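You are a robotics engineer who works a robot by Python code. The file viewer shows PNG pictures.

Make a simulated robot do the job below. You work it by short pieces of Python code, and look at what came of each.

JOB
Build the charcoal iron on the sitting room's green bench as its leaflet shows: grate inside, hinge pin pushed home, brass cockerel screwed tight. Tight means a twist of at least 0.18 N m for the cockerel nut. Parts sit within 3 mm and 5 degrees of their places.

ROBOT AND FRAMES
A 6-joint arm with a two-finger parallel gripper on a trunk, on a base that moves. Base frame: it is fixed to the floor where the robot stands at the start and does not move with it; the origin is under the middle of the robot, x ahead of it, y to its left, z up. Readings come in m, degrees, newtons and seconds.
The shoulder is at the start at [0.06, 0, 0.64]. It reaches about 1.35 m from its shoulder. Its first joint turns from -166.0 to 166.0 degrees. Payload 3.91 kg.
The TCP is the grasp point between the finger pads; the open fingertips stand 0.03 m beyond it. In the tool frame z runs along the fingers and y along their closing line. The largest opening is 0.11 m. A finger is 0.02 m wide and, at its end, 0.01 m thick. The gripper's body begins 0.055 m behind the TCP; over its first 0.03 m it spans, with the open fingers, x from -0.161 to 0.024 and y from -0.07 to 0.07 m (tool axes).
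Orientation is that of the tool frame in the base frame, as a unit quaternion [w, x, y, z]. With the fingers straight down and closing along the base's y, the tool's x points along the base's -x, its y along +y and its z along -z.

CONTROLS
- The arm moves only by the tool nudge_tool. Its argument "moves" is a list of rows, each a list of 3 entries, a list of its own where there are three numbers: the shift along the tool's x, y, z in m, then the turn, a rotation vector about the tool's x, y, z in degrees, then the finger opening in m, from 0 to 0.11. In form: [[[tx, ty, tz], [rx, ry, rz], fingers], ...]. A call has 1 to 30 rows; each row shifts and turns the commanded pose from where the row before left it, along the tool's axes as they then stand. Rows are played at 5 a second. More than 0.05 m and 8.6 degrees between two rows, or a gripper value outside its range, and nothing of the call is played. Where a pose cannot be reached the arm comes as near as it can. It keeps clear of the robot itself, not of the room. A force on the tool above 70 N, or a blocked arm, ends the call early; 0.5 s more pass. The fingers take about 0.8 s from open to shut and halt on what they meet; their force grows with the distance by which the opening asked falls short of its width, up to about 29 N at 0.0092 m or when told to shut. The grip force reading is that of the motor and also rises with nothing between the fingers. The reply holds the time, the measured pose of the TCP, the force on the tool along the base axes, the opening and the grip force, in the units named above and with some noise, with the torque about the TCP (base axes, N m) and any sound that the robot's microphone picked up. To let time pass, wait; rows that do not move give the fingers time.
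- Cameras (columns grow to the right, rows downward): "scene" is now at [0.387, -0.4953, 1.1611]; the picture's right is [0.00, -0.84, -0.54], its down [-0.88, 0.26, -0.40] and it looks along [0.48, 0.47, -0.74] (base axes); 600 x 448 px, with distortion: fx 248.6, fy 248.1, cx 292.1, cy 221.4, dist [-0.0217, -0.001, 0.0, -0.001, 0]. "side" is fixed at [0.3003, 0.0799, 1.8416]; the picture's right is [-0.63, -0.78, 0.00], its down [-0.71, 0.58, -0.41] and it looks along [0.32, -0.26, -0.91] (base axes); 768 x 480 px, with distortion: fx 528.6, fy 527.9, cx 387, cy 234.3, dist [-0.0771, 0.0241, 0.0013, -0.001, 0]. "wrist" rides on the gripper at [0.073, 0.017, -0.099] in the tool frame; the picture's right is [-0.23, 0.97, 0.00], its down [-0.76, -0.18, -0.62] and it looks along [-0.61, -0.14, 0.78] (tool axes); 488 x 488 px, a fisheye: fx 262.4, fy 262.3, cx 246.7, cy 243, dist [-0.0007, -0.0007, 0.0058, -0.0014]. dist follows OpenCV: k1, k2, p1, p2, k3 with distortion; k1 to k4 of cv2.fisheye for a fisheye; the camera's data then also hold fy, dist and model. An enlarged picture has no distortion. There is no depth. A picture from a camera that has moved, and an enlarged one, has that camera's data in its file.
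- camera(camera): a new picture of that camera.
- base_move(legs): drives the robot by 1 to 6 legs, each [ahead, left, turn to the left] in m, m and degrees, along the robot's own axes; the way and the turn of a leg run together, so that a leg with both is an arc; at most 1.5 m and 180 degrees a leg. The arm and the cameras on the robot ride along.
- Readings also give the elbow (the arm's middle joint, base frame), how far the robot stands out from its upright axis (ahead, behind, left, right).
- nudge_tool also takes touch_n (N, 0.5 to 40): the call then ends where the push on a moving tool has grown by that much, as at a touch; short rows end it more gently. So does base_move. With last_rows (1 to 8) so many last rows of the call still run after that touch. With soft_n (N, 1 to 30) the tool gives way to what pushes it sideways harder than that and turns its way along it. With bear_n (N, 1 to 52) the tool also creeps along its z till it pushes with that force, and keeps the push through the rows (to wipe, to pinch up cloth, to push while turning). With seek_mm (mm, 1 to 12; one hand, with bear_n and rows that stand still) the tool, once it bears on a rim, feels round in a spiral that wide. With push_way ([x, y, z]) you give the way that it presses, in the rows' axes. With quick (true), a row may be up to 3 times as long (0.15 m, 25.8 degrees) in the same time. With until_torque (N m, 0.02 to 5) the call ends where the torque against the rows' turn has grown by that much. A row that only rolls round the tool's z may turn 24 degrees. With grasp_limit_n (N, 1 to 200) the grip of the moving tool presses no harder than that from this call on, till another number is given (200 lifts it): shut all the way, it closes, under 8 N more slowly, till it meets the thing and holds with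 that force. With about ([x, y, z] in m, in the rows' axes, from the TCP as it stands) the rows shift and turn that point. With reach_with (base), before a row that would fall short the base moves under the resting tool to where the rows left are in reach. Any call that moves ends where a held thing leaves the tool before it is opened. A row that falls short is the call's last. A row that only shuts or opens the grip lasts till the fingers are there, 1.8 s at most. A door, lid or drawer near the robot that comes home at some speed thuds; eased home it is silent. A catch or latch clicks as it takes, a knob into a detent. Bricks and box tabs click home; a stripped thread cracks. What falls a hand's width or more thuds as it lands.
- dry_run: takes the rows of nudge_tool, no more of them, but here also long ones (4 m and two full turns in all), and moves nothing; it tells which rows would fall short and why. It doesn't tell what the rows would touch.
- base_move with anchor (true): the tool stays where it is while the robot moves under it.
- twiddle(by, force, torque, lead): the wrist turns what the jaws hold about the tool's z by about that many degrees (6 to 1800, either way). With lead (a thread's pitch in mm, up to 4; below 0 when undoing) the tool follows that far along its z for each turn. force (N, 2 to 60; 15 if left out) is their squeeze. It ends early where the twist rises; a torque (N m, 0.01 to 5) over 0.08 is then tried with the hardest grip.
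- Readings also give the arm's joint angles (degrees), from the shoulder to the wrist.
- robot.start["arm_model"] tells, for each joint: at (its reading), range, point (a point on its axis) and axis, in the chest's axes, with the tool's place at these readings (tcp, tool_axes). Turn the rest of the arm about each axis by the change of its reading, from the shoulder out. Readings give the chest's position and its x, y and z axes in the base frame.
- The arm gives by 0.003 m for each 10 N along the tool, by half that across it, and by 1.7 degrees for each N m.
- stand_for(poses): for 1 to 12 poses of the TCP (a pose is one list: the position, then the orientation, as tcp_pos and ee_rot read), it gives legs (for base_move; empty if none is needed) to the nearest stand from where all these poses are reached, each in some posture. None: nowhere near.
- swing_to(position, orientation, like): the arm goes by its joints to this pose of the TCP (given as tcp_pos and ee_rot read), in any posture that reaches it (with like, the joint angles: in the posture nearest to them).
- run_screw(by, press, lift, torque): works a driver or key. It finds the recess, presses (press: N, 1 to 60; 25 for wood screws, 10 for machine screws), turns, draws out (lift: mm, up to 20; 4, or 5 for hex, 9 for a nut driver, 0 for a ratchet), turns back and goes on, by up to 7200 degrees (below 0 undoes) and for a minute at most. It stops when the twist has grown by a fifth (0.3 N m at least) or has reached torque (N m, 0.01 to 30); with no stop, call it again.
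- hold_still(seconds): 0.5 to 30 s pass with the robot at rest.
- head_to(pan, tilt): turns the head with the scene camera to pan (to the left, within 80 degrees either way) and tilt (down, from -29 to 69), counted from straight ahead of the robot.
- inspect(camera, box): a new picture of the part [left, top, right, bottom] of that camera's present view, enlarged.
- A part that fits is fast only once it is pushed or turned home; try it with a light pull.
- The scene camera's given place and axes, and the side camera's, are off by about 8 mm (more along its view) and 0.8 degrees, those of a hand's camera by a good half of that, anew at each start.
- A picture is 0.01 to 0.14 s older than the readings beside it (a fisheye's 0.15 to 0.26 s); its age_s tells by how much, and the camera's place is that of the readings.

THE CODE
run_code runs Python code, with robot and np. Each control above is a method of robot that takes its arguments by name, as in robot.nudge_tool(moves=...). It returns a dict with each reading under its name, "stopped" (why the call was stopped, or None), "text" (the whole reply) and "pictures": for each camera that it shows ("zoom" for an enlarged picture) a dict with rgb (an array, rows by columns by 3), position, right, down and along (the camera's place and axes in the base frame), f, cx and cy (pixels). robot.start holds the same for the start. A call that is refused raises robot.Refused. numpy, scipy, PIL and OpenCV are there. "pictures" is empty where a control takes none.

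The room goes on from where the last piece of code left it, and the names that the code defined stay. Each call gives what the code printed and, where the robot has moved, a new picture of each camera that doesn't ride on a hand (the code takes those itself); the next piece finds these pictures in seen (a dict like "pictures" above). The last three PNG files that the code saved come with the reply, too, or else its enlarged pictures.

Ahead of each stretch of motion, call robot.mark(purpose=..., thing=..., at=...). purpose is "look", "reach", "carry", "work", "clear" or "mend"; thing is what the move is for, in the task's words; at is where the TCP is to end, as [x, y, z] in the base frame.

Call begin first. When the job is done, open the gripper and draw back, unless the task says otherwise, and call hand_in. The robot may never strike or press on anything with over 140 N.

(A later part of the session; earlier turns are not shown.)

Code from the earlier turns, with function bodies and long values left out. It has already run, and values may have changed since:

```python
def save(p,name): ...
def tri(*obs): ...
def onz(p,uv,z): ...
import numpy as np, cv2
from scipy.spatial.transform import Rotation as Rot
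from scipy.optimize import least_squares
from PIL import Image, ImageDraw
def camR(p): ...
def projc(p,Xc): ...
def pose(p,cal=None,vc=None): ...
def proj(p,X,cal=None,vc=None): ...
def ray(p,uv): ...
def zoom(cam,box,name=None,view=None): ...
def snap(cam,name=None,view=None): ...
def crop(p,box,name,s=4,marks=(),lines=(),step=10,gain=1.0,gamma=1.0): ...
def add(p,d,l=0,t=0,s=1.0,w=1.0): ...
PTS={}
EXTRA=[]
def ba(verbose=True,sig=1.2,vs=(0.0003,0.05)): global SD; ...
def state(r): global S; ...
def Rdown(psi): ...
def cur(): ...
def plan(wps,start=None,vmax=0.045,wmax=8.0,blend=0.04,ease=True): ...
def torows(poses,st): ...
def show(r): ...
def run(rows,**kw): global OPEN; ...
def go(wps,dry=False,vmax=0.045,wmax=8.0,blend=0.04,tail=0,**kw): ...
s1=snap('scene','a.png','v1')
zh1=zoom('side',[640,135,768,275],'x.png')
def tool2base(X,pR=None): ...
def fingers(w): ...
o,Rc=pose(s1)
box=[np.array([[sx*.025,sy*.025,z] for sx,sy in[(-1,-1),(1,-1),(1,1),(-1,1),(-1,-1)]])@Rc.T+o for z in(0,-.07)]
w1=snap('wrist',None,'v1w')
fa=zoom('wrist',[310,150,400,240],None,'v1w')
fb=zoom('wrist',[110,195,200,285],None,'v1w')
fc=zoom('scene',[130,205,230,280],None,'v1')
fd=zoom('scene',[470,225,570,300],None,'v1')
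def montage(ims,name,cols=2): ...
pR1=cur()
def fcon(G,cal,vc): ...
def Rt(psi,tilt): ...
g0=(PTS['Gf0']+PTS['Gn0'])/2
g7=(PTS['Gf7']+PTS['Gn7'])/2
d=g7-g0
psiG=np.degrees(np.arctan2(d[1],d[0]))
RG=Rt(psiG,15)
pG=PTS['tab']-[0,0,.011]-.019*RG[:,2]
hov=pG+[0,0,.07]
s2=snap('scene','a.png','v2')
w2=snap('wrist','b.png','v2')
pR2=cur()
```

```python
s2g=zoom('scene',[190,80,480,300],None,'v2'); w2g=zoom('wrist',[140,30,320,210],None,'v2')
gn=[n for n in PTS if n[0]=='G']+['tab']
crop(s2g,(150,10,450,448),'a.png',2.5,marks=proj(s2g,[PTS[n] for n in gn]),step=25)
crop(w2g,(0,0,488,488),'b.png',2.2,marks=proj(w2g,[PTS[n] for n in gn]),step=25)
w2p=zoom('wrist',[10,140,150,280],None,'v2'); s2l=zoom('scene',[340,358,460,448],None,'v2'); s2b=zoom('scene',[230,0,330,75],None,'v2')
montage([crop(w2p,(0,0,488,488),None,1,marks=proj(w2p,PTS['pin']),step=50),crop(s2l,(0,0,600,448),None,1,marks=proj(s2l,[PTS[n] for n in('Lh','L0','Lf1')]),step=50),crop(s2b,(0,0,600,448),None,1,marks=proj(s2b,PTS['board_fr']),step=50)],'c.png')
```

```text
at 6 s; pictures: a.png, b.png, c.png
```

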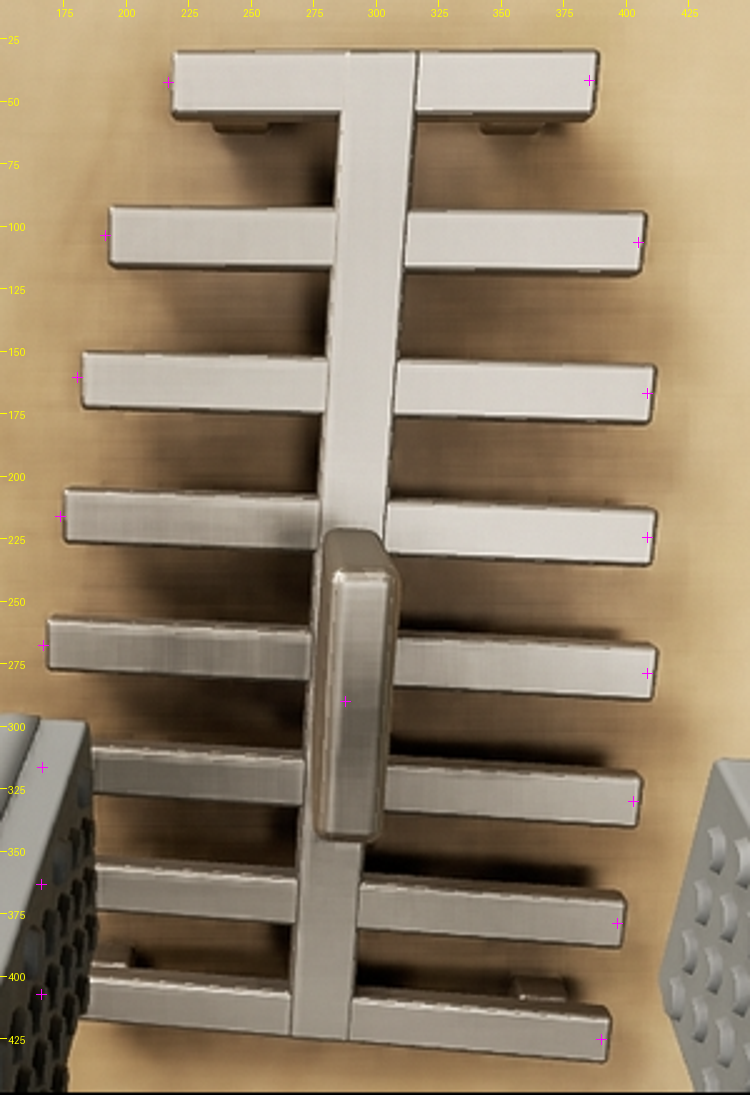

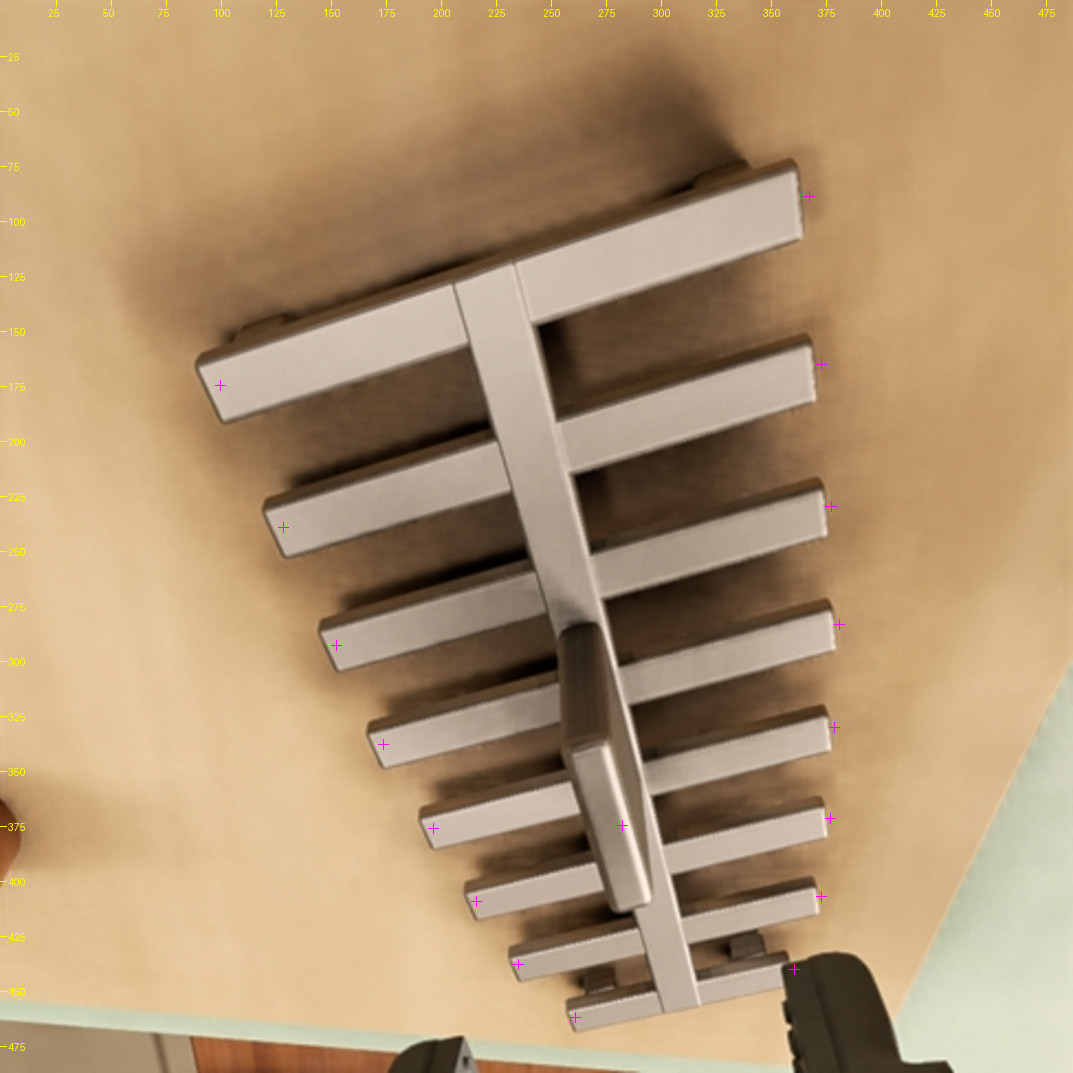

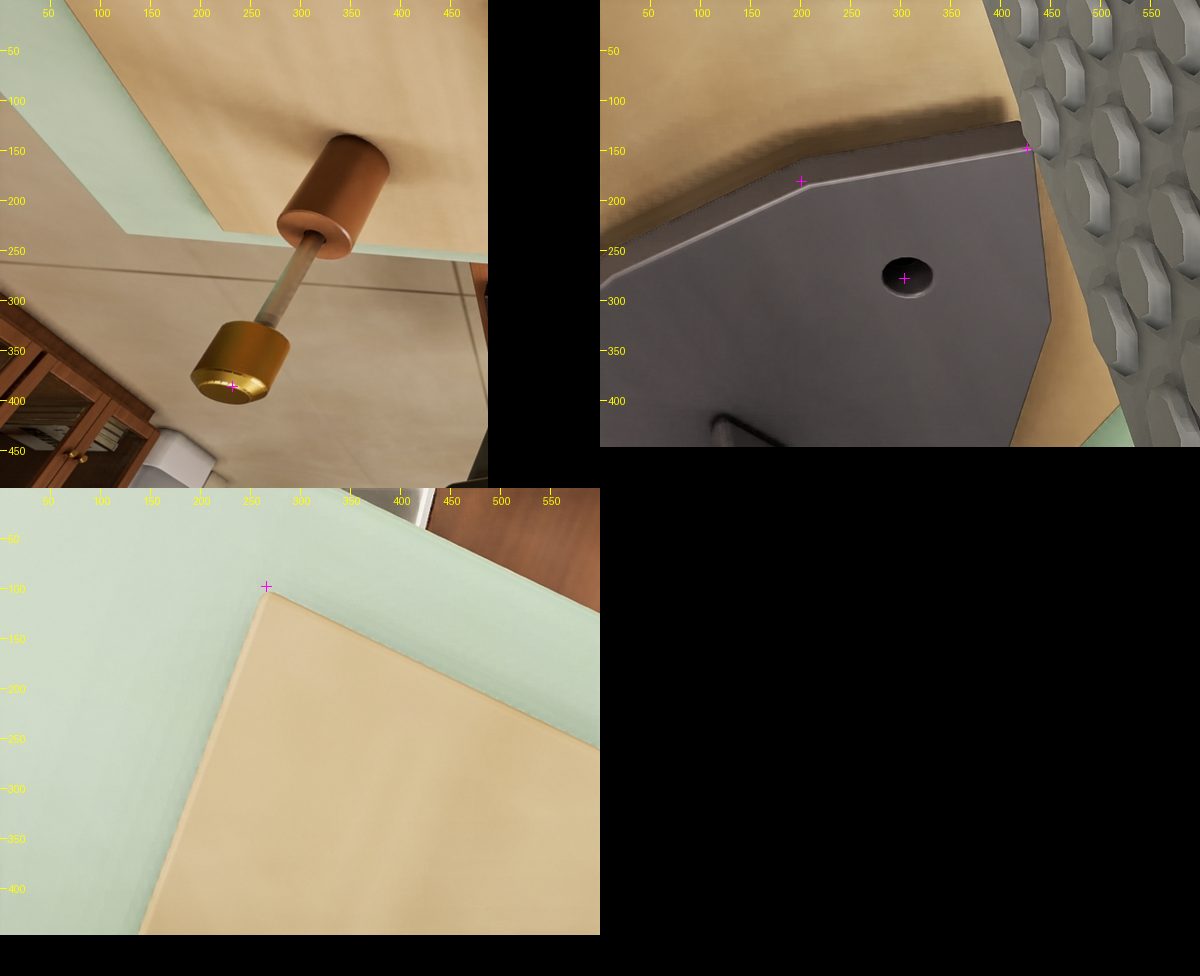

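```python
add(s2g,{'Gf7':(173,83),'Gf6':(110,235),'Gf5':(83,379),'Gf4':(65,515),'Gf3':(48,643),'Gn7':(596,82),'Gn6':(644,241),'Gn5':(653,393),'Gn4':(654,536),'Gn3':(655,672),'Gn2':(639,801),'Gn1':(624,922),'Gn0':(608,1038),'tab':(354,706)},150,10,2.5)
add(w2g,{'Gn0':(212,393),'Gn1':(276,534),'Gn2':(330,651),'Gn3':(377,751),'Gn4':(427,834),'Gn5':(472,905),'Gn6':(516,968),'Gn7':(573,1020),'Gf0':(799,203),'Gf1':(812,373),'Gf2':(824,512),'Gf3':(833,630),'Gf4':(829,733),'Gf5':(825,821),'Gf6':(817,899),'tab':(611,833)},0,0,2.2)
add(w2p,{'pin':(228,391)},w=.6); add(s2l,{'Lh':(307,277),'L0':(433,149),'Lf1':(206,187),'Ln1':(451,320)},w=.7); add(s2b,{'board_fr':(268,103)},w=.5)
ba(vs=(0.0005,0.08))
def frame2(pairs,origin):
    # symmetric axis from left/right pairs (far, near), returns origin, yaw
    mids=np.array([(PTS[a]+PTS[b])/2 for a,b in pairs]); c=mids.mean(0); u=np.linalg.svd(mids[:,:2]-c[:2])[2][0]
    if u@(mids[0]-mids[-1])[:2]<0: u=-u
    o=PTS[origin] if isinstance(origin,str) else origin
    o=np.r_[c[:2]+u*((o[:2]-c[:2])@u),o[2]]
    return o,np.degrees(np.arctan2(u[1],u[0]))
def Rz(a): return Rot.from_euler('z',a,degrees=True).as_matrix()
def bodyframe():
    return frame2([('Bo0','Bo0'),('Bi0','Bi0'),('stud','stud')]+[(f'B{k}f{i}',f'B{k}n{i}') for i in(1,2,3,4) for k in 'oi'],(PTS['Bof4']+PTS['Bon4'])/2)
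oB,yB=bodyframe(); print('body',oB,yB)
for n in sorted(PTS):
    if n[0] in'BH' or n=='stud': print(n,(Rz(yB).T@(PTS[n]-oB)*1000).round(1),end='; ')
oG,yG=frame2([(f'Gf{i}',f'Gn{i}') for i in range(7,-1,-1)],(PTS['Gf0']+PTS['Gn0'])/2); print('\ngrate',oG,yG)
for n in sorted(PTS):
    if n[0]=='G' or n in('tab',): print(n,(Rz(yG).T@(PTS[n]-oG)*1000).round(1),end='; ')
print(PTS['board_fr'],PTS['pin'],SD['tab'],SD['stud'])
```

```text
side [ 0.1753 -3.2604  1.6031] [ 0.0656 -0.3317  0.2936] sd [2.9 2.4 3.1] [0.12 0.14 0.12]
scene [ 3.6319  9.8215 -8.398 ] [ 0.5429 -0.2279  0.2388] sd [0.3 0.4 0.7] [0.11 0.12 0.1 ]
wrist [ 1.2288 -0.9496  6.8588] [ 0.1088 -0.0112  0.4493] sd [0.7 0.7 0.8] [0.22 0.21 0.12]
v0 [-0.04 -0.07  0.01] [-0.006 -0.006  0.037]
v1 [-0.  0. -0.] [-0.022 -0.021 -0.055]
v2 [ 0.01  0.09 -0.02] [ 0.006 -0.016  0.014]
rms 0.5089943037160694 [(1.4, 'Fpm', 'wrist', 'v1'), (1.2, 'Lf1', 'scene', 'v0'), (1.2, 'lfTL', 'scene', 'v0'), (1.2, 'Bin3', 'scene', 'v0'), (1.1, 'tab', 'wrist', 'v2'), (1.1, 'pin', 'side', None)]
body [ 0.6108 -0.0633  0.8352] 83.40219700187528
Bb0 [193.9   0.1 -74.3]; Bbf4 [ -0.  -49.6 -74.3]; Bbn1 [164.3  25.6 -74.3]; Bbn2 [124.   42.8 -74.3]; Bbn4 [ -0.   49.7 -74.3]; Bf0 [186.6  -0.3 -62.4]; Bff1 [161.9 -21.7 -62.4]; Bff2 [123.5 -37.9 -62.5]; Bff3 [ 69.4 -44.9 -62.4]; Bi0 [186.6  -0.2  -0. ]; Bif1 [161.8 -21.7  -0. ]; Bif2 [123.3 -37.9  -0. ]; Bif3 [ 69.7 -45.    0. ]; Bif4 [  4.7 -44.9   0. ]; Bin1 [161.5  22.1   0. ]; Bin2 [123.3  38.    0. ]; Bin3 [69.4 44.8  0.1]; Bin4 [ 4.7 44.6  0. ]; Bo0 [193.9   0.1   0. ]; Bof1 [164.4 -25.9  -0. ]; Bof2 [124.8 -42.3  -0. ]; Bof3 [ 69.8 -49.5   0.1]; Bof4 [ -0.1 -49.6   0. ]; Bon1 [164.2  25.6   0. ]; Bon2 [124.   42.8  -0. ]; Bon3 [69.3 49.6 -0. ]; Bon4 [ 0.1 49.7 -0. ]; Hfi [-12.  -38.    5.3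]; Hno [-12.   49.7   5.3]; stud [157.7  -0.1  18.5]; 
grate [ 0.7285 -0.4588  0.7805] -73.05504848569284
Gf0 [-0.  42.5 -0. ]; Gf1 [18.6 42.4  0. ]; Gf2 [37.3 42.5  0. ]; Gf3 [56.1 42.4 -0. ]; Gf4 [74.7 40.1 -0. ]; Gf5 [93.5 37.7 -0. ]; Gf6 [112.   34.2  -0. ]; Gf7 [130.6  26.3  -0. ]; Gn0 [  0.  -42.4   0. ]; Gn1 [ 18.8 -42.5   0. ]; Gn2 [ 37.5 -42.6  -0. ]; Gn3 [ 56.1 -42.3   0. ]; Gn4 [ 74.7 -40.    0. ]; Gn5 [ 93.4 -37.6  -0. ]; Gn6 [112.  -34.3  -0. ]; Gn7 [130.7 -26.3   0. ]; tab [59.3  0.1 38.7]; [ 0.8234 -0.622   0.7665] [ 0.6168 -0.5488  0.8855] [0.0006 0.0006 0.0008] [0.0013 0.0016 0.0013]
at 6 s; pictures: none, as the robot has not moved
```

```python
lf=zoom('side',[135,160,263,240],None)
crop(lf,(110,110,420,360),'a.png',4,step=25)
crop(lf,(400,0,690,260),'b.png',4,step=25)
```

```text
at 6 s; pictures: a.png, b.png
```

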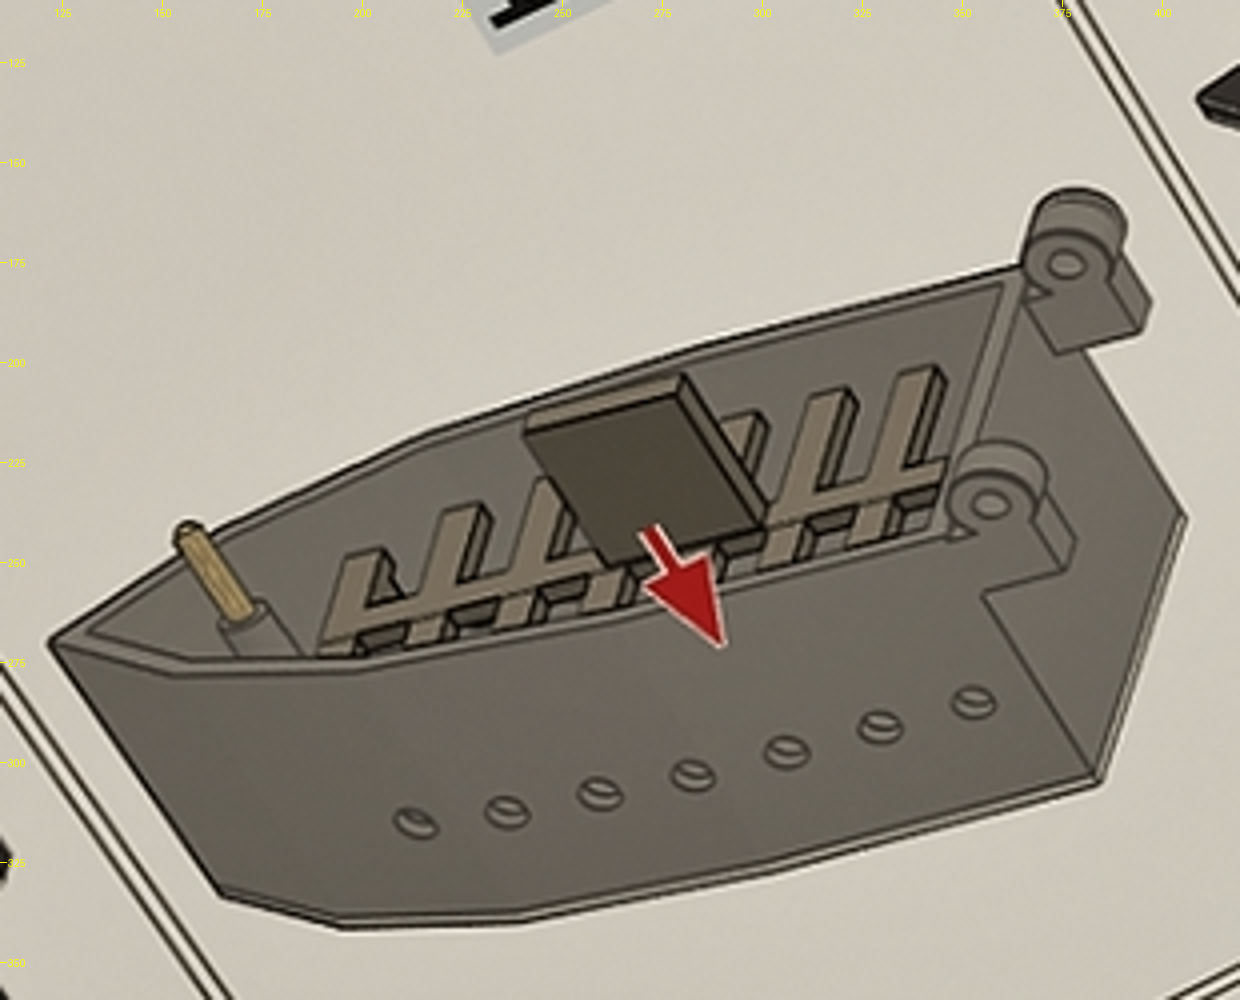

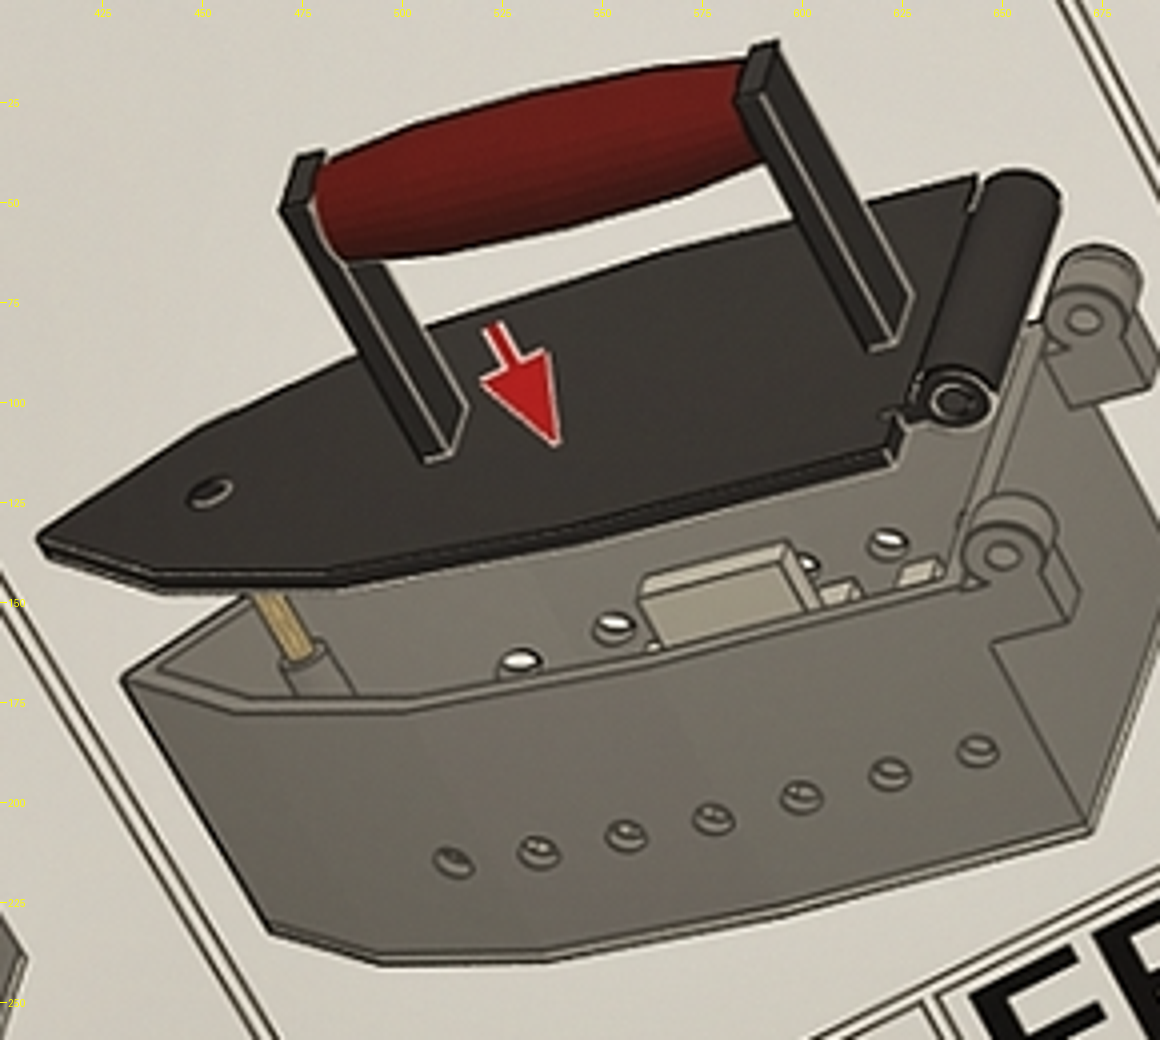

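```python
BL={n:Rz(yB).T@(PTS[n]-oB)*1000 for n in PTS if n[0] in 'BH' or n=='stud'}
pk={'Bo0':(50,643),'Bi0':(88,633),'Bon1':(174,675),'Bon2':(358,673),'Bof2':(425,435),'Bof3':(700,346),'Bif4':(1003,283),'Hfi':(1066,264),'Hno':(991,504),'Bb0':(223,897),'Bbn1':(343,929),'Bbn2':(525,922),'Bbn4':(1099,784),'Bbf4':(1186,519),'stud':(188,530)}
def dlt(X,U):
    A=[];b=[]
    for (x,y,z),(u,v) in zip(X,U):
        A+=[[x,y,z,1,0,0,0,0,-u*x,-u*y,-u*z],[0,0,0,0,x,y,z,1,-v*x,-v*y,-v*z]]; b+=[u,v]
    M=np.r_[np.linalg.lstsq(np.array(A),np.array(b),rcond=None)[0],1].reshape(3,4)
    return lambda X:(lambda h:h[:,:2]/h[:,2:])(np.c_[np.atleast_2d(X),np.ones(len(np.atleast_2d(X)))]@M.T)
F=dlt([BL[n] for n in pk],list(pk.values())); print(np.abs(F([BL[n] for n in pk])-np.array(list(pk.values()))).max(1).round(1))
GX=np.array([[18.7,-42.5,0],[37.3,-42.5,0],[112,-34.25,0],[130.7,-26.3,0],[59.3,0,38.7]]); GU=np.array([(917,369),(828,392),(461,507),(366,553),(602,404)])
s=least_squares(lambda a:(F(GX+[a[0],0,a[1]])-GU).ravel(),[12,-20]); print(s.x,s.fun.round(1))
```

```text
[1.2 1.4 1.6 0.8 1.4 2.2 1.5 0.6 1.1 0.8 1.7 1.2 0.6 1.3 1.2]
[ 10.8326 -14.7061] [-0.4  0.9  0.5  0.4  1.3  0.1 -1.6 -0.3  0.2 -1. ]
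at 6 s; pictures: none, as the robot has not moved
```

```python
RG=Rt(yG,15); pG=PTS['tab']-[0,0,.012]-.019*RG[:,2]; print(pG)
robot.mark(purpose='reach',thing='grate',at=[float(v) for v in pG])
r=go([(pG,RG,0.022)],vmax=0.02,tail=1)
p,R=cur(); print('err mm',(p-pG)*1000,np.degrees(Rot.from_matrix(R@RG.T).as_rotvec()))
if not r['stopped'] and np.linalg.norm(p-pG)<0.002:
    r=run([[[0,0,0],[0,0,0],0.0]])
s3=snap('scene',None,'v3'); w3=snap('wrist','b.png','v3'); pR3=cur()
```

```text
[ 0.7444 -0.5108  0.8255]
t 8.1 tcp [ 0.7451 -0.5108  0.8261] z [ 0.0753 -0.2481 -0.9658] psi -73.02 F [0.1, -0.3, 0.7] T [-0.02, 0.0, 0.03] w 0.0223 g 0.1 J [34.6, 23.3, 0.0, 86.1, -10.9, 59.0, 43.2] stop None
  | joints allow a turn about the tool's z of: [130.0, -210.0]
err mm [ 0.6615 -0.0143  0.5769] [-0.0346  0.0153  0.0285]
t 8.7 tcp [ 0.7454 -0.5107  0.8263] z [ 0.0753 -0.2481 -0.9658] psi -73.02 F [-1.7, -0.7, -0.3] T [-0.02, -0.01, 0.0] w 0.0078 g 28.4 J [34.5, 23.3, 0.0, 86.0, -10.8, 59.1, 43.2] stop None
  | mean force: [0.14, 0.09, 0.32] | joints allow a turn about the tool's z of: [130.0, -210.0]
at 9 s; pictures: scene, side, b.png
```

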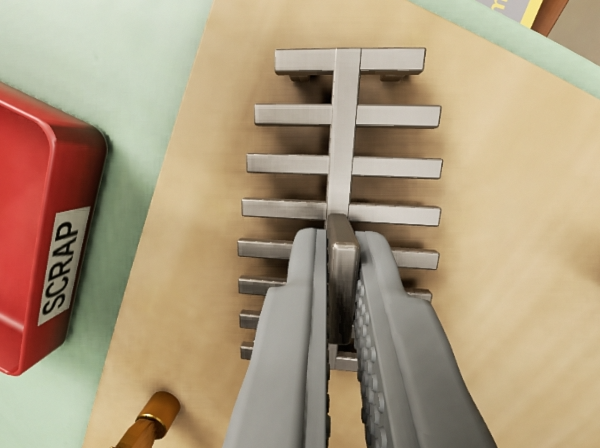

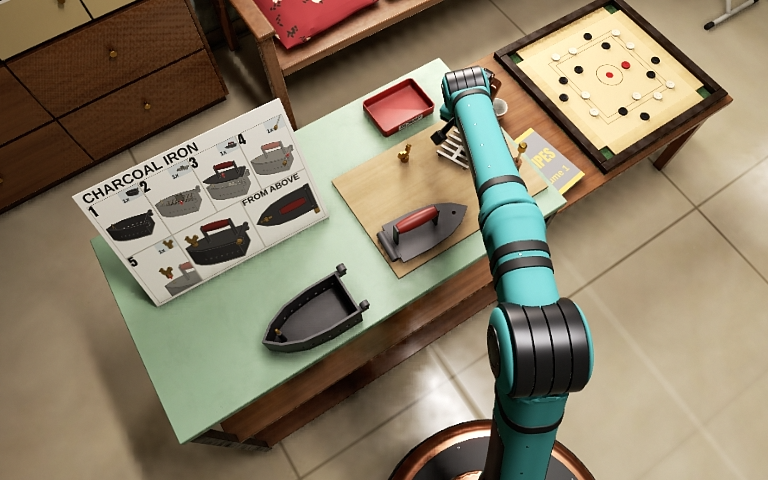

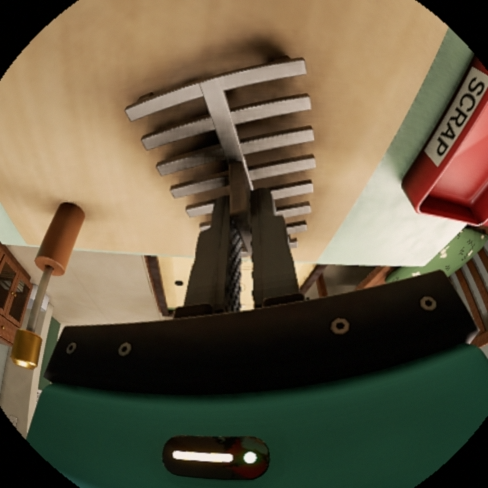

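```python
s3c=zoom('scene',[95,373,195,448],None,'v3'); w3p=zoom('wrist',[0,195,180,375],None,'v3'); s3g=zoom('scene',[200,35,480,245],None,'v3'); w3g=zoom('wrist',[115,40,325,250],None,'v3')
def place_pose(pR,o_from,y_from,o_to,y_to):
    D=Rz(y_to-y_from); return o_to+D@(pR[0]-o_from), D@pR[1]
oT=oB+Rz(yB)@np.array([.0113,0,-.0624+.014])
pP,RP=place_pose(pR3,oG,yG,oT,yB); print(pP)
hov=pP+[0,0,.10]
robot.mark(purpose='carry',thing='grate',at=[float(v) for v in pP])
p,R=cur()
wps=[(p+[0,0,.075],R,0),([0.725,-0.42,0.965],Rz(30)@R,0),([0.66,-0.16,0.965],Rz(120)@R,0),(hov,RP,0)]
r=go(wps,tail=1)
s4=snap('scene',None,'v4'); w4=snap('wrist','b.png','v4'); pR4=cur()
```

```text
[0.6174 0.0023 0.8326]
t 14.0 tcp [0.6177 0.0016 0.931 ] z [ 0.0298  0.2581 -0.9657] psi 83.63 F [0.3, -0.3, -2.0] T [-0.01, -0.01, 0.01] w 0.0078 g 29.5 J [5.3, -3.3, 0.0, 109.0, 15.7, 74.4, -93.1] stop None
  | joints allow a turn about the tool's z of: [260.0, -80.0]
at 14 s; pictures: scene, side, b.png
```

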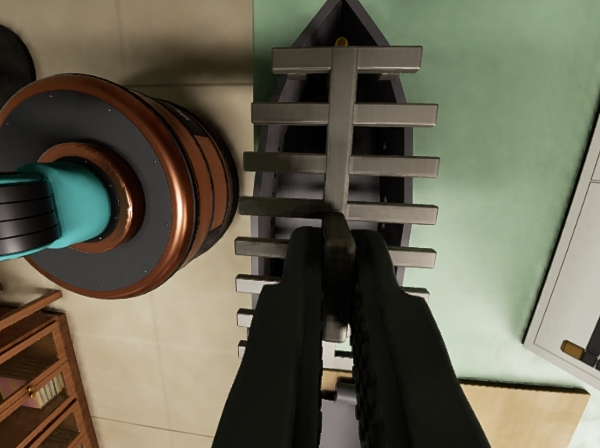

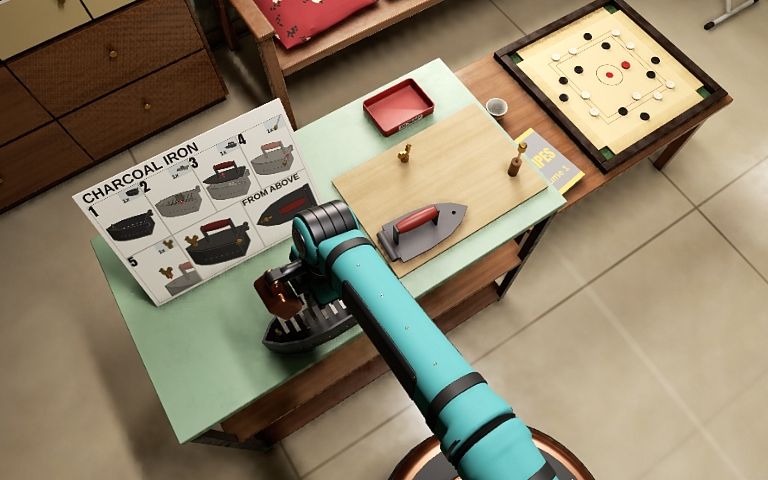

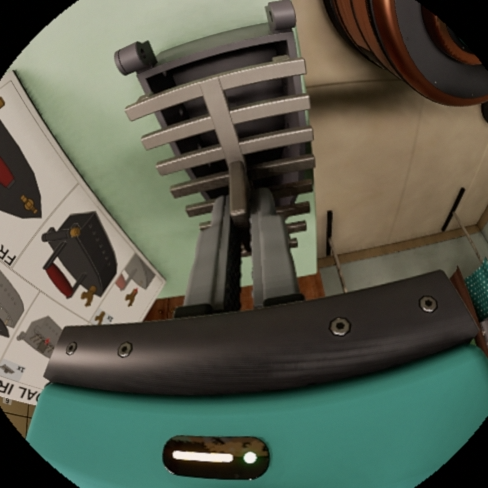

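```python
print(S['head pan, tilt'])
for s_,pr in((s1,pR1),(s2,pR2),(s3,pR3),(s4,pR4)): print(pr[1].T@(s_['position']-pr[0]),pr[1].T@s_['along'])
for s_,pr in((w1,pR1),(w2,pR2),(w3,pR3),(w4,pR4)): print(pr[1].T@(s_['position']-pr[0]),pr[1].T@s_['along'])
s4a=zoom('scene',[230,0,450,165],None,'v4'); w4a=zoom('wrist',[105,0,325,220],None,'v4'); s4b=zoom('scene',[220,130,460,310],None,'v4')
GT={n:pR3[1].T@(PTS[n]-pR3[0]) for n in gn}
bn=[n for n in PTS if n[:2] in('Bo','Bi')]+['stud','Hfi','Hno']
allp=np.r_[[PTS[n] for n in bn],tool2base(np.array(list(GT.values())),pR4)]
crop(s4a,(0,0,600,448),'a.png',2,marks=proj(s4a,allp),step=50,gamma=.6)
crop(w4a,(0,0,488,488),'b.png',2.4,marks=proj(w4a,allp),step=50,gamma=.7)
crop(s4b,(0,0,600,448),'c.png',2,marks=proj(s4b,allp),step=50,gamma=.6)
```

```text
[6.7, 29.6]
[-0.0577  0.0116 -0.0315] [0.4941 0.1019 0.8634]
[-0.0574  0.0115 -0.0305] [0.4951 0.1018 0.8628]
[-0.0581  0.0116 -0.0306] [0.4949 0.101  0.863 ]
[-0.0579  0.0111 -0.0313] [0.4932 0.1017 0.8639]
[ 0.0747  0.0163 -0.0983] [-0.6062 -0.1398  0.7829]
[ 0.0736  0.0155 -0.0982] [-0.6064 -0.1422  0.7825]
[ 0.0728  0.0156 -0.0977] [-0.6063 -0.144   0.7821]
[ 0.0725  0.0172 -0.0996] [-0.6083 -0.1417  0.781 ]
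at 14 s; pictures: a.png, b.png, c.png
```

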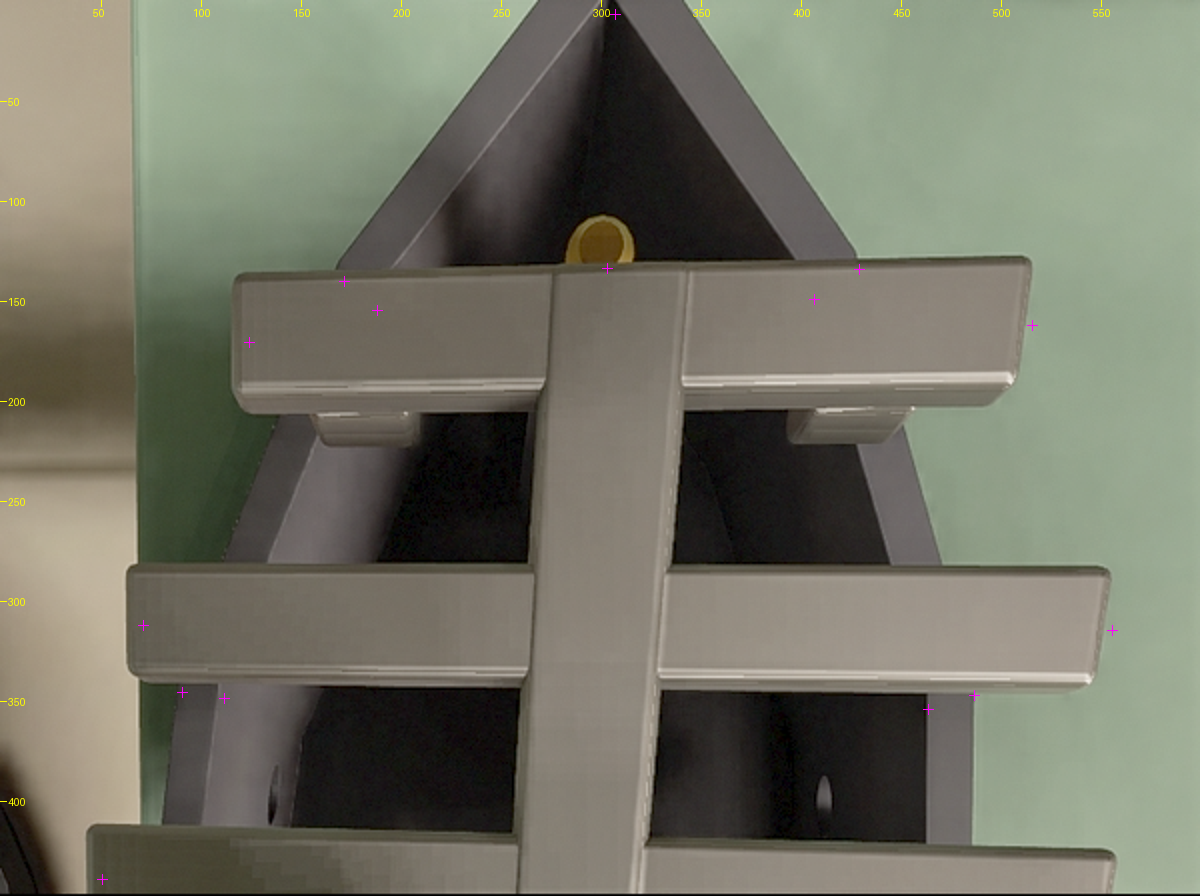

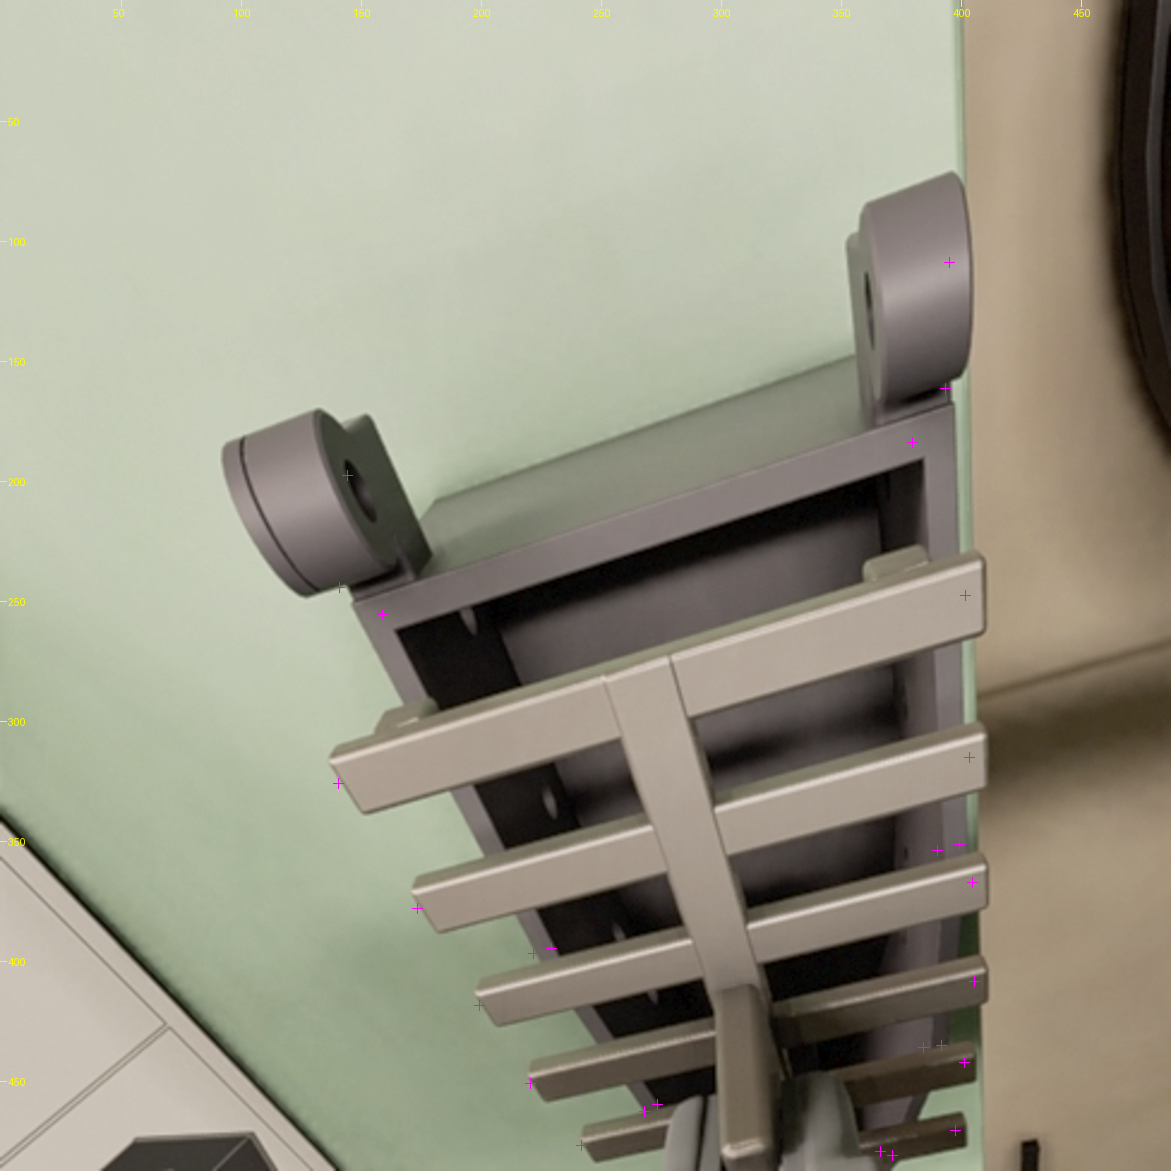

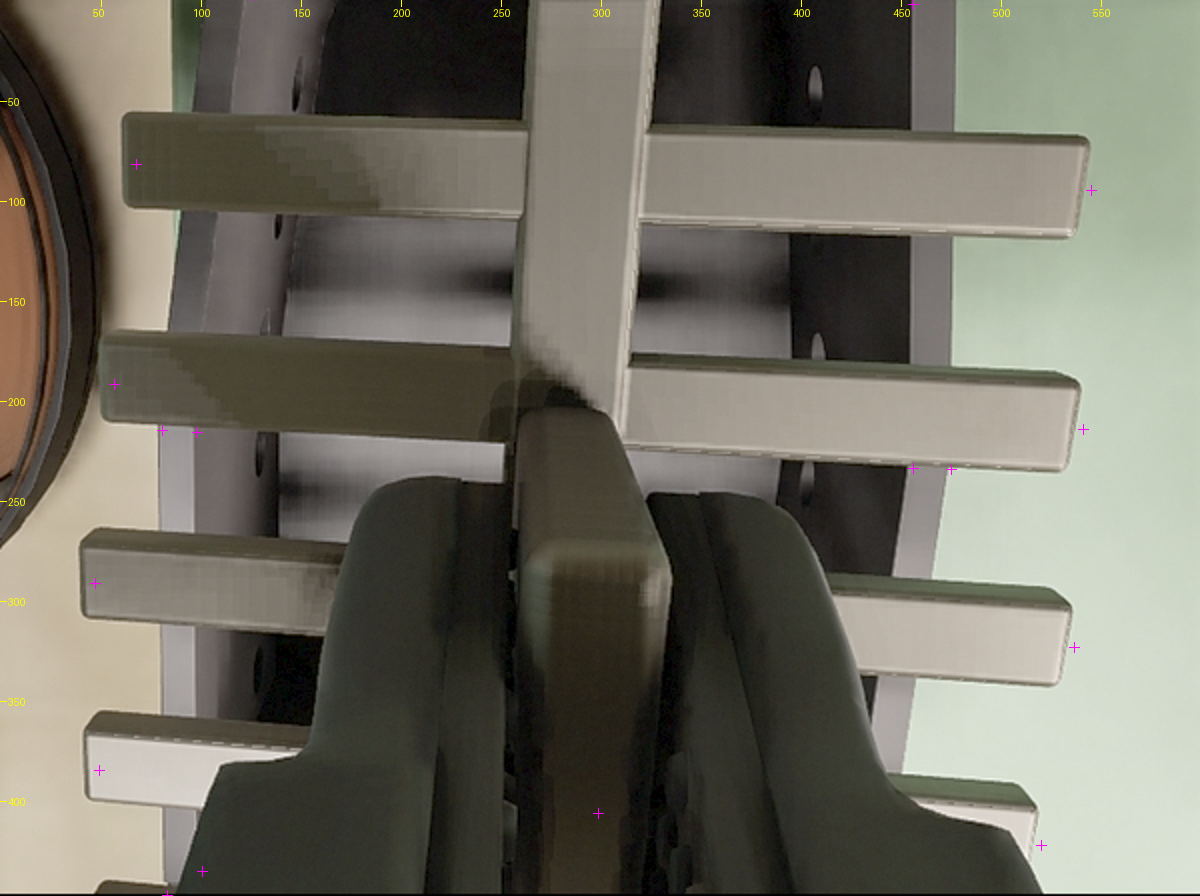

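```python
def cv(xy,l=0,t=0,s=1.): return np.array([xy[0]/s+l-.5,xy[1]/s+t-.5]) if s!=1 else np.array(xy,float)
# symmetrised models (m)
BM={}
for k,vs in {'o':[(193.9,0),(164.3,25.8),(124.3,42.6),(69.6,49.6),(0,49.6)],'i':[(186.6,0),(161.7,21.9),(123.3,38),(69.5,44.8),(4.7,44.8)]}.items():
    for i,(x,y) in enumerate(vs):
        if i==0: BM[f'B{k}0']=np.array([x,0,0])/1000
        else: BM[f'B{k}n{i}']=np.array([x,y,0])/1000; BM[f'B{k}f{i}']=np.array([x,-y,0])/1000
BM.update({n:np.array(v)/1000 for n,v in {'stud':(157.7,0,18.5),'Hfi':(-12,-38,5.3),'Hno':(-12,49.6,5.3),'Hni':(-12,38,5.3),'Bbf4':(0,-49.6,-74.3),'Bbn4':(0,49.6,-74.3),'Bb0':(193.9,0,-74.3),'Bbn1':(164.3,25.8,-74.3),'Bbn2':(124.3,42.6,-74.3)}.items()})
GM={'tab':np.array([.0593,0,.0387])}
for i,h in enumerate([42.5,42.5,42.5,42.4,40.05,37.65,34.25,26.3]):
    GM[f'Gf{i}']=np.array([i*18.67,h,0])/1000; GM[f'Gn{i}']=np.array([i*18.67,-h,0])/1000
def rfit(objs,obs,camsd=(.001,.15),sig=1.2,verbose=True):
    """objs: name->(model,o,R,sd6 [m,deg]); obs: (pic,obj,name or (a,b),uv)"""
    on=list(objs); ck=sorted({(o[0]['cam'],o[0].get('view')) for o in obs},key=str)
    def un(x):
        P={n:(objs[n][1]+x[6*i:6*i+3],Rot.from_rotvec(x[6*i+3:6*i+6]).as_matrix()@objs[n][2]) for i,n in enumerate(on)}
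        C={c:x[6*(len(on)+i):6*(len(on)+i)+6] for i,c in enumerate(ck)}
        return P,C
    def res(x,split=False):
        P,C=un(x); r=[]
        for p,ob,n,uv in obs:
            o,R=pose(p); c=C[(p['cam'],p.get('view'))]; o=o+c[:3]; R=Rot.from_rotvec(c[3:]).as_matrix()@R
            X=np.array([objs[ob][0][k] for k in([n] if isinstance(n,str) else n)])@P[ob][1].T+P[ob][0]
            U=projc(p,(X-o)@R)
            if isinstance(n,str): r.append((U[0]-uv)/sig)
            else: d=U[1]-U[0]; e=uv-U[0]; r.append([(d[0]*e[1]-d[1]*e[0])/np.linalg.norm(d)/sig])
        if split: return r
        for i,n in enumerate(on): sd=np.array(objs[n][3],float); sd[3:]=np.radians(sd[3:]); r.append(x[6*i:6*i+6]/sd)
        for c in ck: r.append(C[c]/np.r_[[camsd[0]]*3,[np.radians(camsd[1])]*3])
        return np.concatenate(r)
    s=least_squares(res,np.zeros(6*(len(on)+len(ck))),x_scale=1e-3); P,C=un(s.x); sd=np.sqrt(np.diag(np.linalg.inv(s.jac.T@s.jac)))
    if verbose:
        e=sorted([(round(float(np.linalg.norm(q))*sig,1),o[0]['cam'],o[2]) for q,o in zip(res(s.x,True),obs)],key=lambda a:-a[0]); print('worst',e[:5],'rms',np.sqrt(np.mean([a[0]**2 for a in e])).round(2))
        for i,n in enumerate(on): print(n,'d mm',(s.x[6*i:6*i+3]*1000).round(2),'deg',np.degrees(s.x[6*i+3:6*i+6]).round(2),'sd',(sd[6*i:6*i+3]*1000).round(2),np.degrees(sd[6*i+3:6*i+6]).round(2))
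        for c in ck: print(c,(C[c][:3]*1000).round(2),np.degrees(C[c][3:]).round(2))
    return P,C
def mk(p,ob,lst,l=0,t=0,s=1.):
    it=lst.items() if isinstance(lst,dict) else lst
    return [(p,ob,n,cv(xy,l,t,s)) for n,xy in it]
oG4=pR4[0]+pR4[1]@pR3[1].T@(oG-pR3[0]); RG4=pR4[1]@pR3[1].T@Rz(yG)
obs=mk(w4a,'B',{'Bof4':(352,604),'Bif4':(396,630),'Bon4':(954,403),'Bin4':(924,458),'Hfi':(360,491),'Bbf4':(436,500)},s=2.4)
obs+=mk(w4a,'G',{'Gn0':(347,787),'Gn1':(425,912),'Gn2':(486,1009),'Gn3':(538,1087),'Gn4':(589,1147),'Gf0':(985,596),'Gf1':(986,760),'Gf2':(987,885),'Gf3':(987,984),'Gf4':(975,1064),'Gf5':(965,1132)},s=2.4)
obs+=mk(s4a,'G',{'Gf7':(234,330),'Gn7':(1024,318),'Gf6':(128,618),'Gn6':(1103,626)},s=2)+mk(s4b,'G',{'Gf5':(123,159),'Gn5':(1082,189),'Gf4':(101,381),'Gn4':(1074,427),'Gf3':(81,580),'Gn3':(1065,645)},s=2)
obs+=mk(s4a,'B',[('stud',(601,244)),(('Bo0','Bon1'),(338,266)),(('Bo0','Bon1'),(535,0)),(('Bi0','Bin1'),(393,266)),(('Bo0','Bof1'),(684,0)),(('Bo0','Bof1'),(856,256)),(('Bi0','Bif1'),(614,2)),(('Bi0','Bif1'),(792,258)),(('Bof2','Bof3'),(973,780)),(('Bif2','Bif3'),(927,780)),(('Bon2','Bon3'),(167,780)),(('Bin2','Bin3'),(207,780))],s=2)
obs+=mk(s4b,'B',[(('Bon3','Bon4'),(160,470)),(('Bon3','Bon4'),(162,830)),(('Bin3','Bin4'),(194,470)),(('Bof3','Bof4'),(943,500)),(('Bof3','Bof4'),(906,750)),(('Bif3','Bif4'),(908,500))],s=2)
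P,C=rfit({'B':(BM,oB,Rz(yB),[.002,.002,.0015,.05,.05,.3]),'G':(GM,oG4,RG4,[.0015]*3+[.7]*3)},obs)
rel=P['B'][1].T@(P['G'][0]-P['B'][0]); print('grate in body frame',rel*1000,np.degrees(Rot.from_matrix(P['B'][1].T@P['G'][1]).as_rotvec()))
```

```text
worst [(2.3, 'scene', ('Bif3', 'Bif4')), (1.7, 'scene', ('Bo0', 'Bon1')), (1.3, 'scene', ('Bi0', 'Bif1')), (1.2, 'wrist', 'Gn4'), (1.2, 'scene', 'Gn3')] rms 0.84
B d mm [-0.17  1.65  0.31] deg [-0.01 -0.    0.1 ] sd [0.67 0.66 0.65] [0.05 0.05 0.12]
G d mm [-1.15  0.21  0.51] deg [ 0.14 -0.11 -0.09] sd [0.64 0.63 0.65] [0.22 0.27 0.13]
('scene', 'v4') [-0.11 -0.44  0.22] [ 0.09 -0.04  0.04]
('wrist', 'v4') [ 0.66 -0.07 -0.59] [-0.08  0.02 -0.08]
grate in body frame [ 9.1336  0.1918 50.1773] [-0.1255 -0.1926 -0.0139]
at 14 s; pictures: none, as the robot has not moved
```

```python
oB4,RB4=P['B']; p,R=cur()
dxy=RB4@np.array([.0113-rel[0],-rel[1],0]); dz=-.0484-rel[2]
robot.mark(purpose='carry',thing='grate',at=[float(v) for v in p+dxy+[0,0,dz]])
r=go([(p+dxy+[0,0,-.02],R,0),(p+dxy+[0,0,dz-.0025],R,0)],vmax=0.01,blend=0.005,touch_n=4)
print('expected z',p[2]+dz,'xy',(p+dxy)[:2])
s5=snap('scene',None,'v5'); w5=snap('wrist','b.png','v5'); pR5=cur()
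```

```text
t 18.5 tcp [0.619  0.0038 0.8304] z [ 0.0287  0.2568 -0.9661] psi 83.45 F [-0.2, -0.5, 0.0] T [-0.13, 0.13, -0.03] w 0.0078 g 29.2 J [5.1, -0.6, 0.0, 117.1, 16.8, 63.9, -96.1] stop None
  | joints allow a turn about the tool's z of: [260.0, -70.0]
expected z 0.8324227039465908 xy [0.6181 0.0037]
at 19 s; pictures: scene, side, b.png
```

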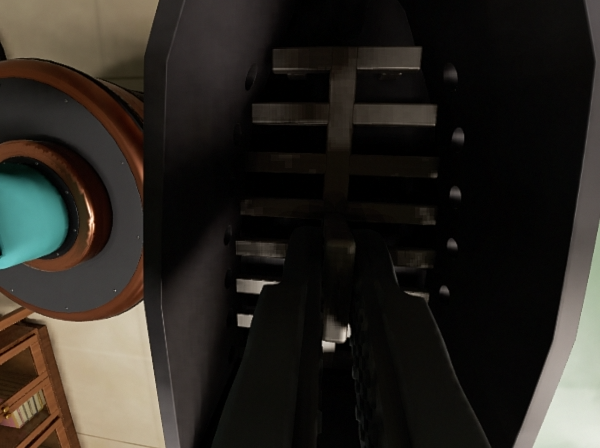

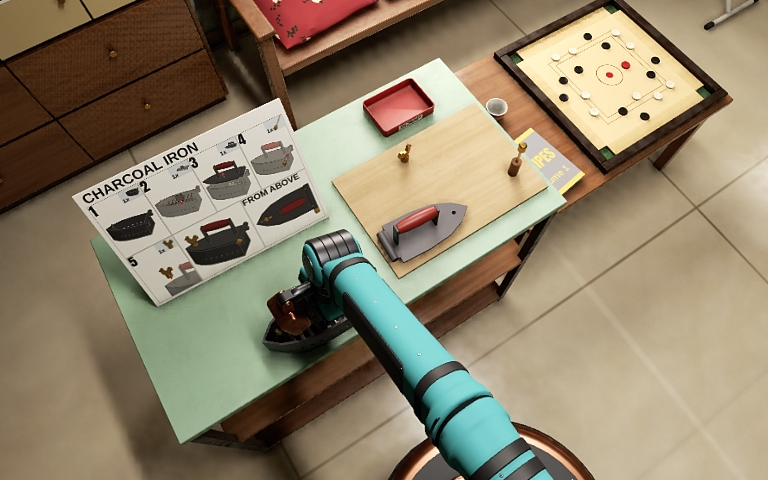

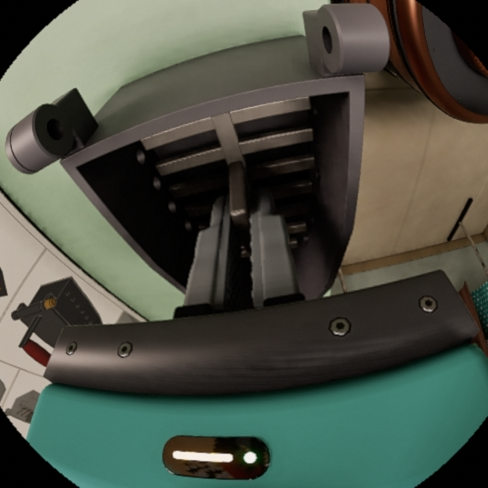

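```python
w5a=zoom('wrist',[100,0,390,290],None,'v5'); w5b=zoom('wrist',[0,70,130,200],None,'v5'); w5c=zoom('wrist',[280,0,400,120],None,'v5'); s5a=zoom('scene',[130,0,600,351],None,'v5')
oG5=pR5[0]+pR5[1]@pR4[1].T@(P['G'][0]-pR4[0]); RG5=pR5[1]@pR4[1].T@P['G'][1]
allp=np.r_[np.array(list(BM.values()))@RB4.T+oB4,np.array(list(GM.values()))@RG5.T+oG5]
crop(w5a,(0,0,488,488),'a.png',2.2,marks=proj(w5a,allp),step=50,gamma=.55)
crop(s5a,(0,0,600,448),'b.png',2,marks=proj(s5a,allp),step=50,gamma=.5)
montage([crop(f,(0,0,488,488),None,1.4,marks=proj(f,allp),step=50,gamma=.6) for f in(w5b,w5c)],'c.png')
```

```text
at 19 s; pictures: a.png, b.png, c.png
```

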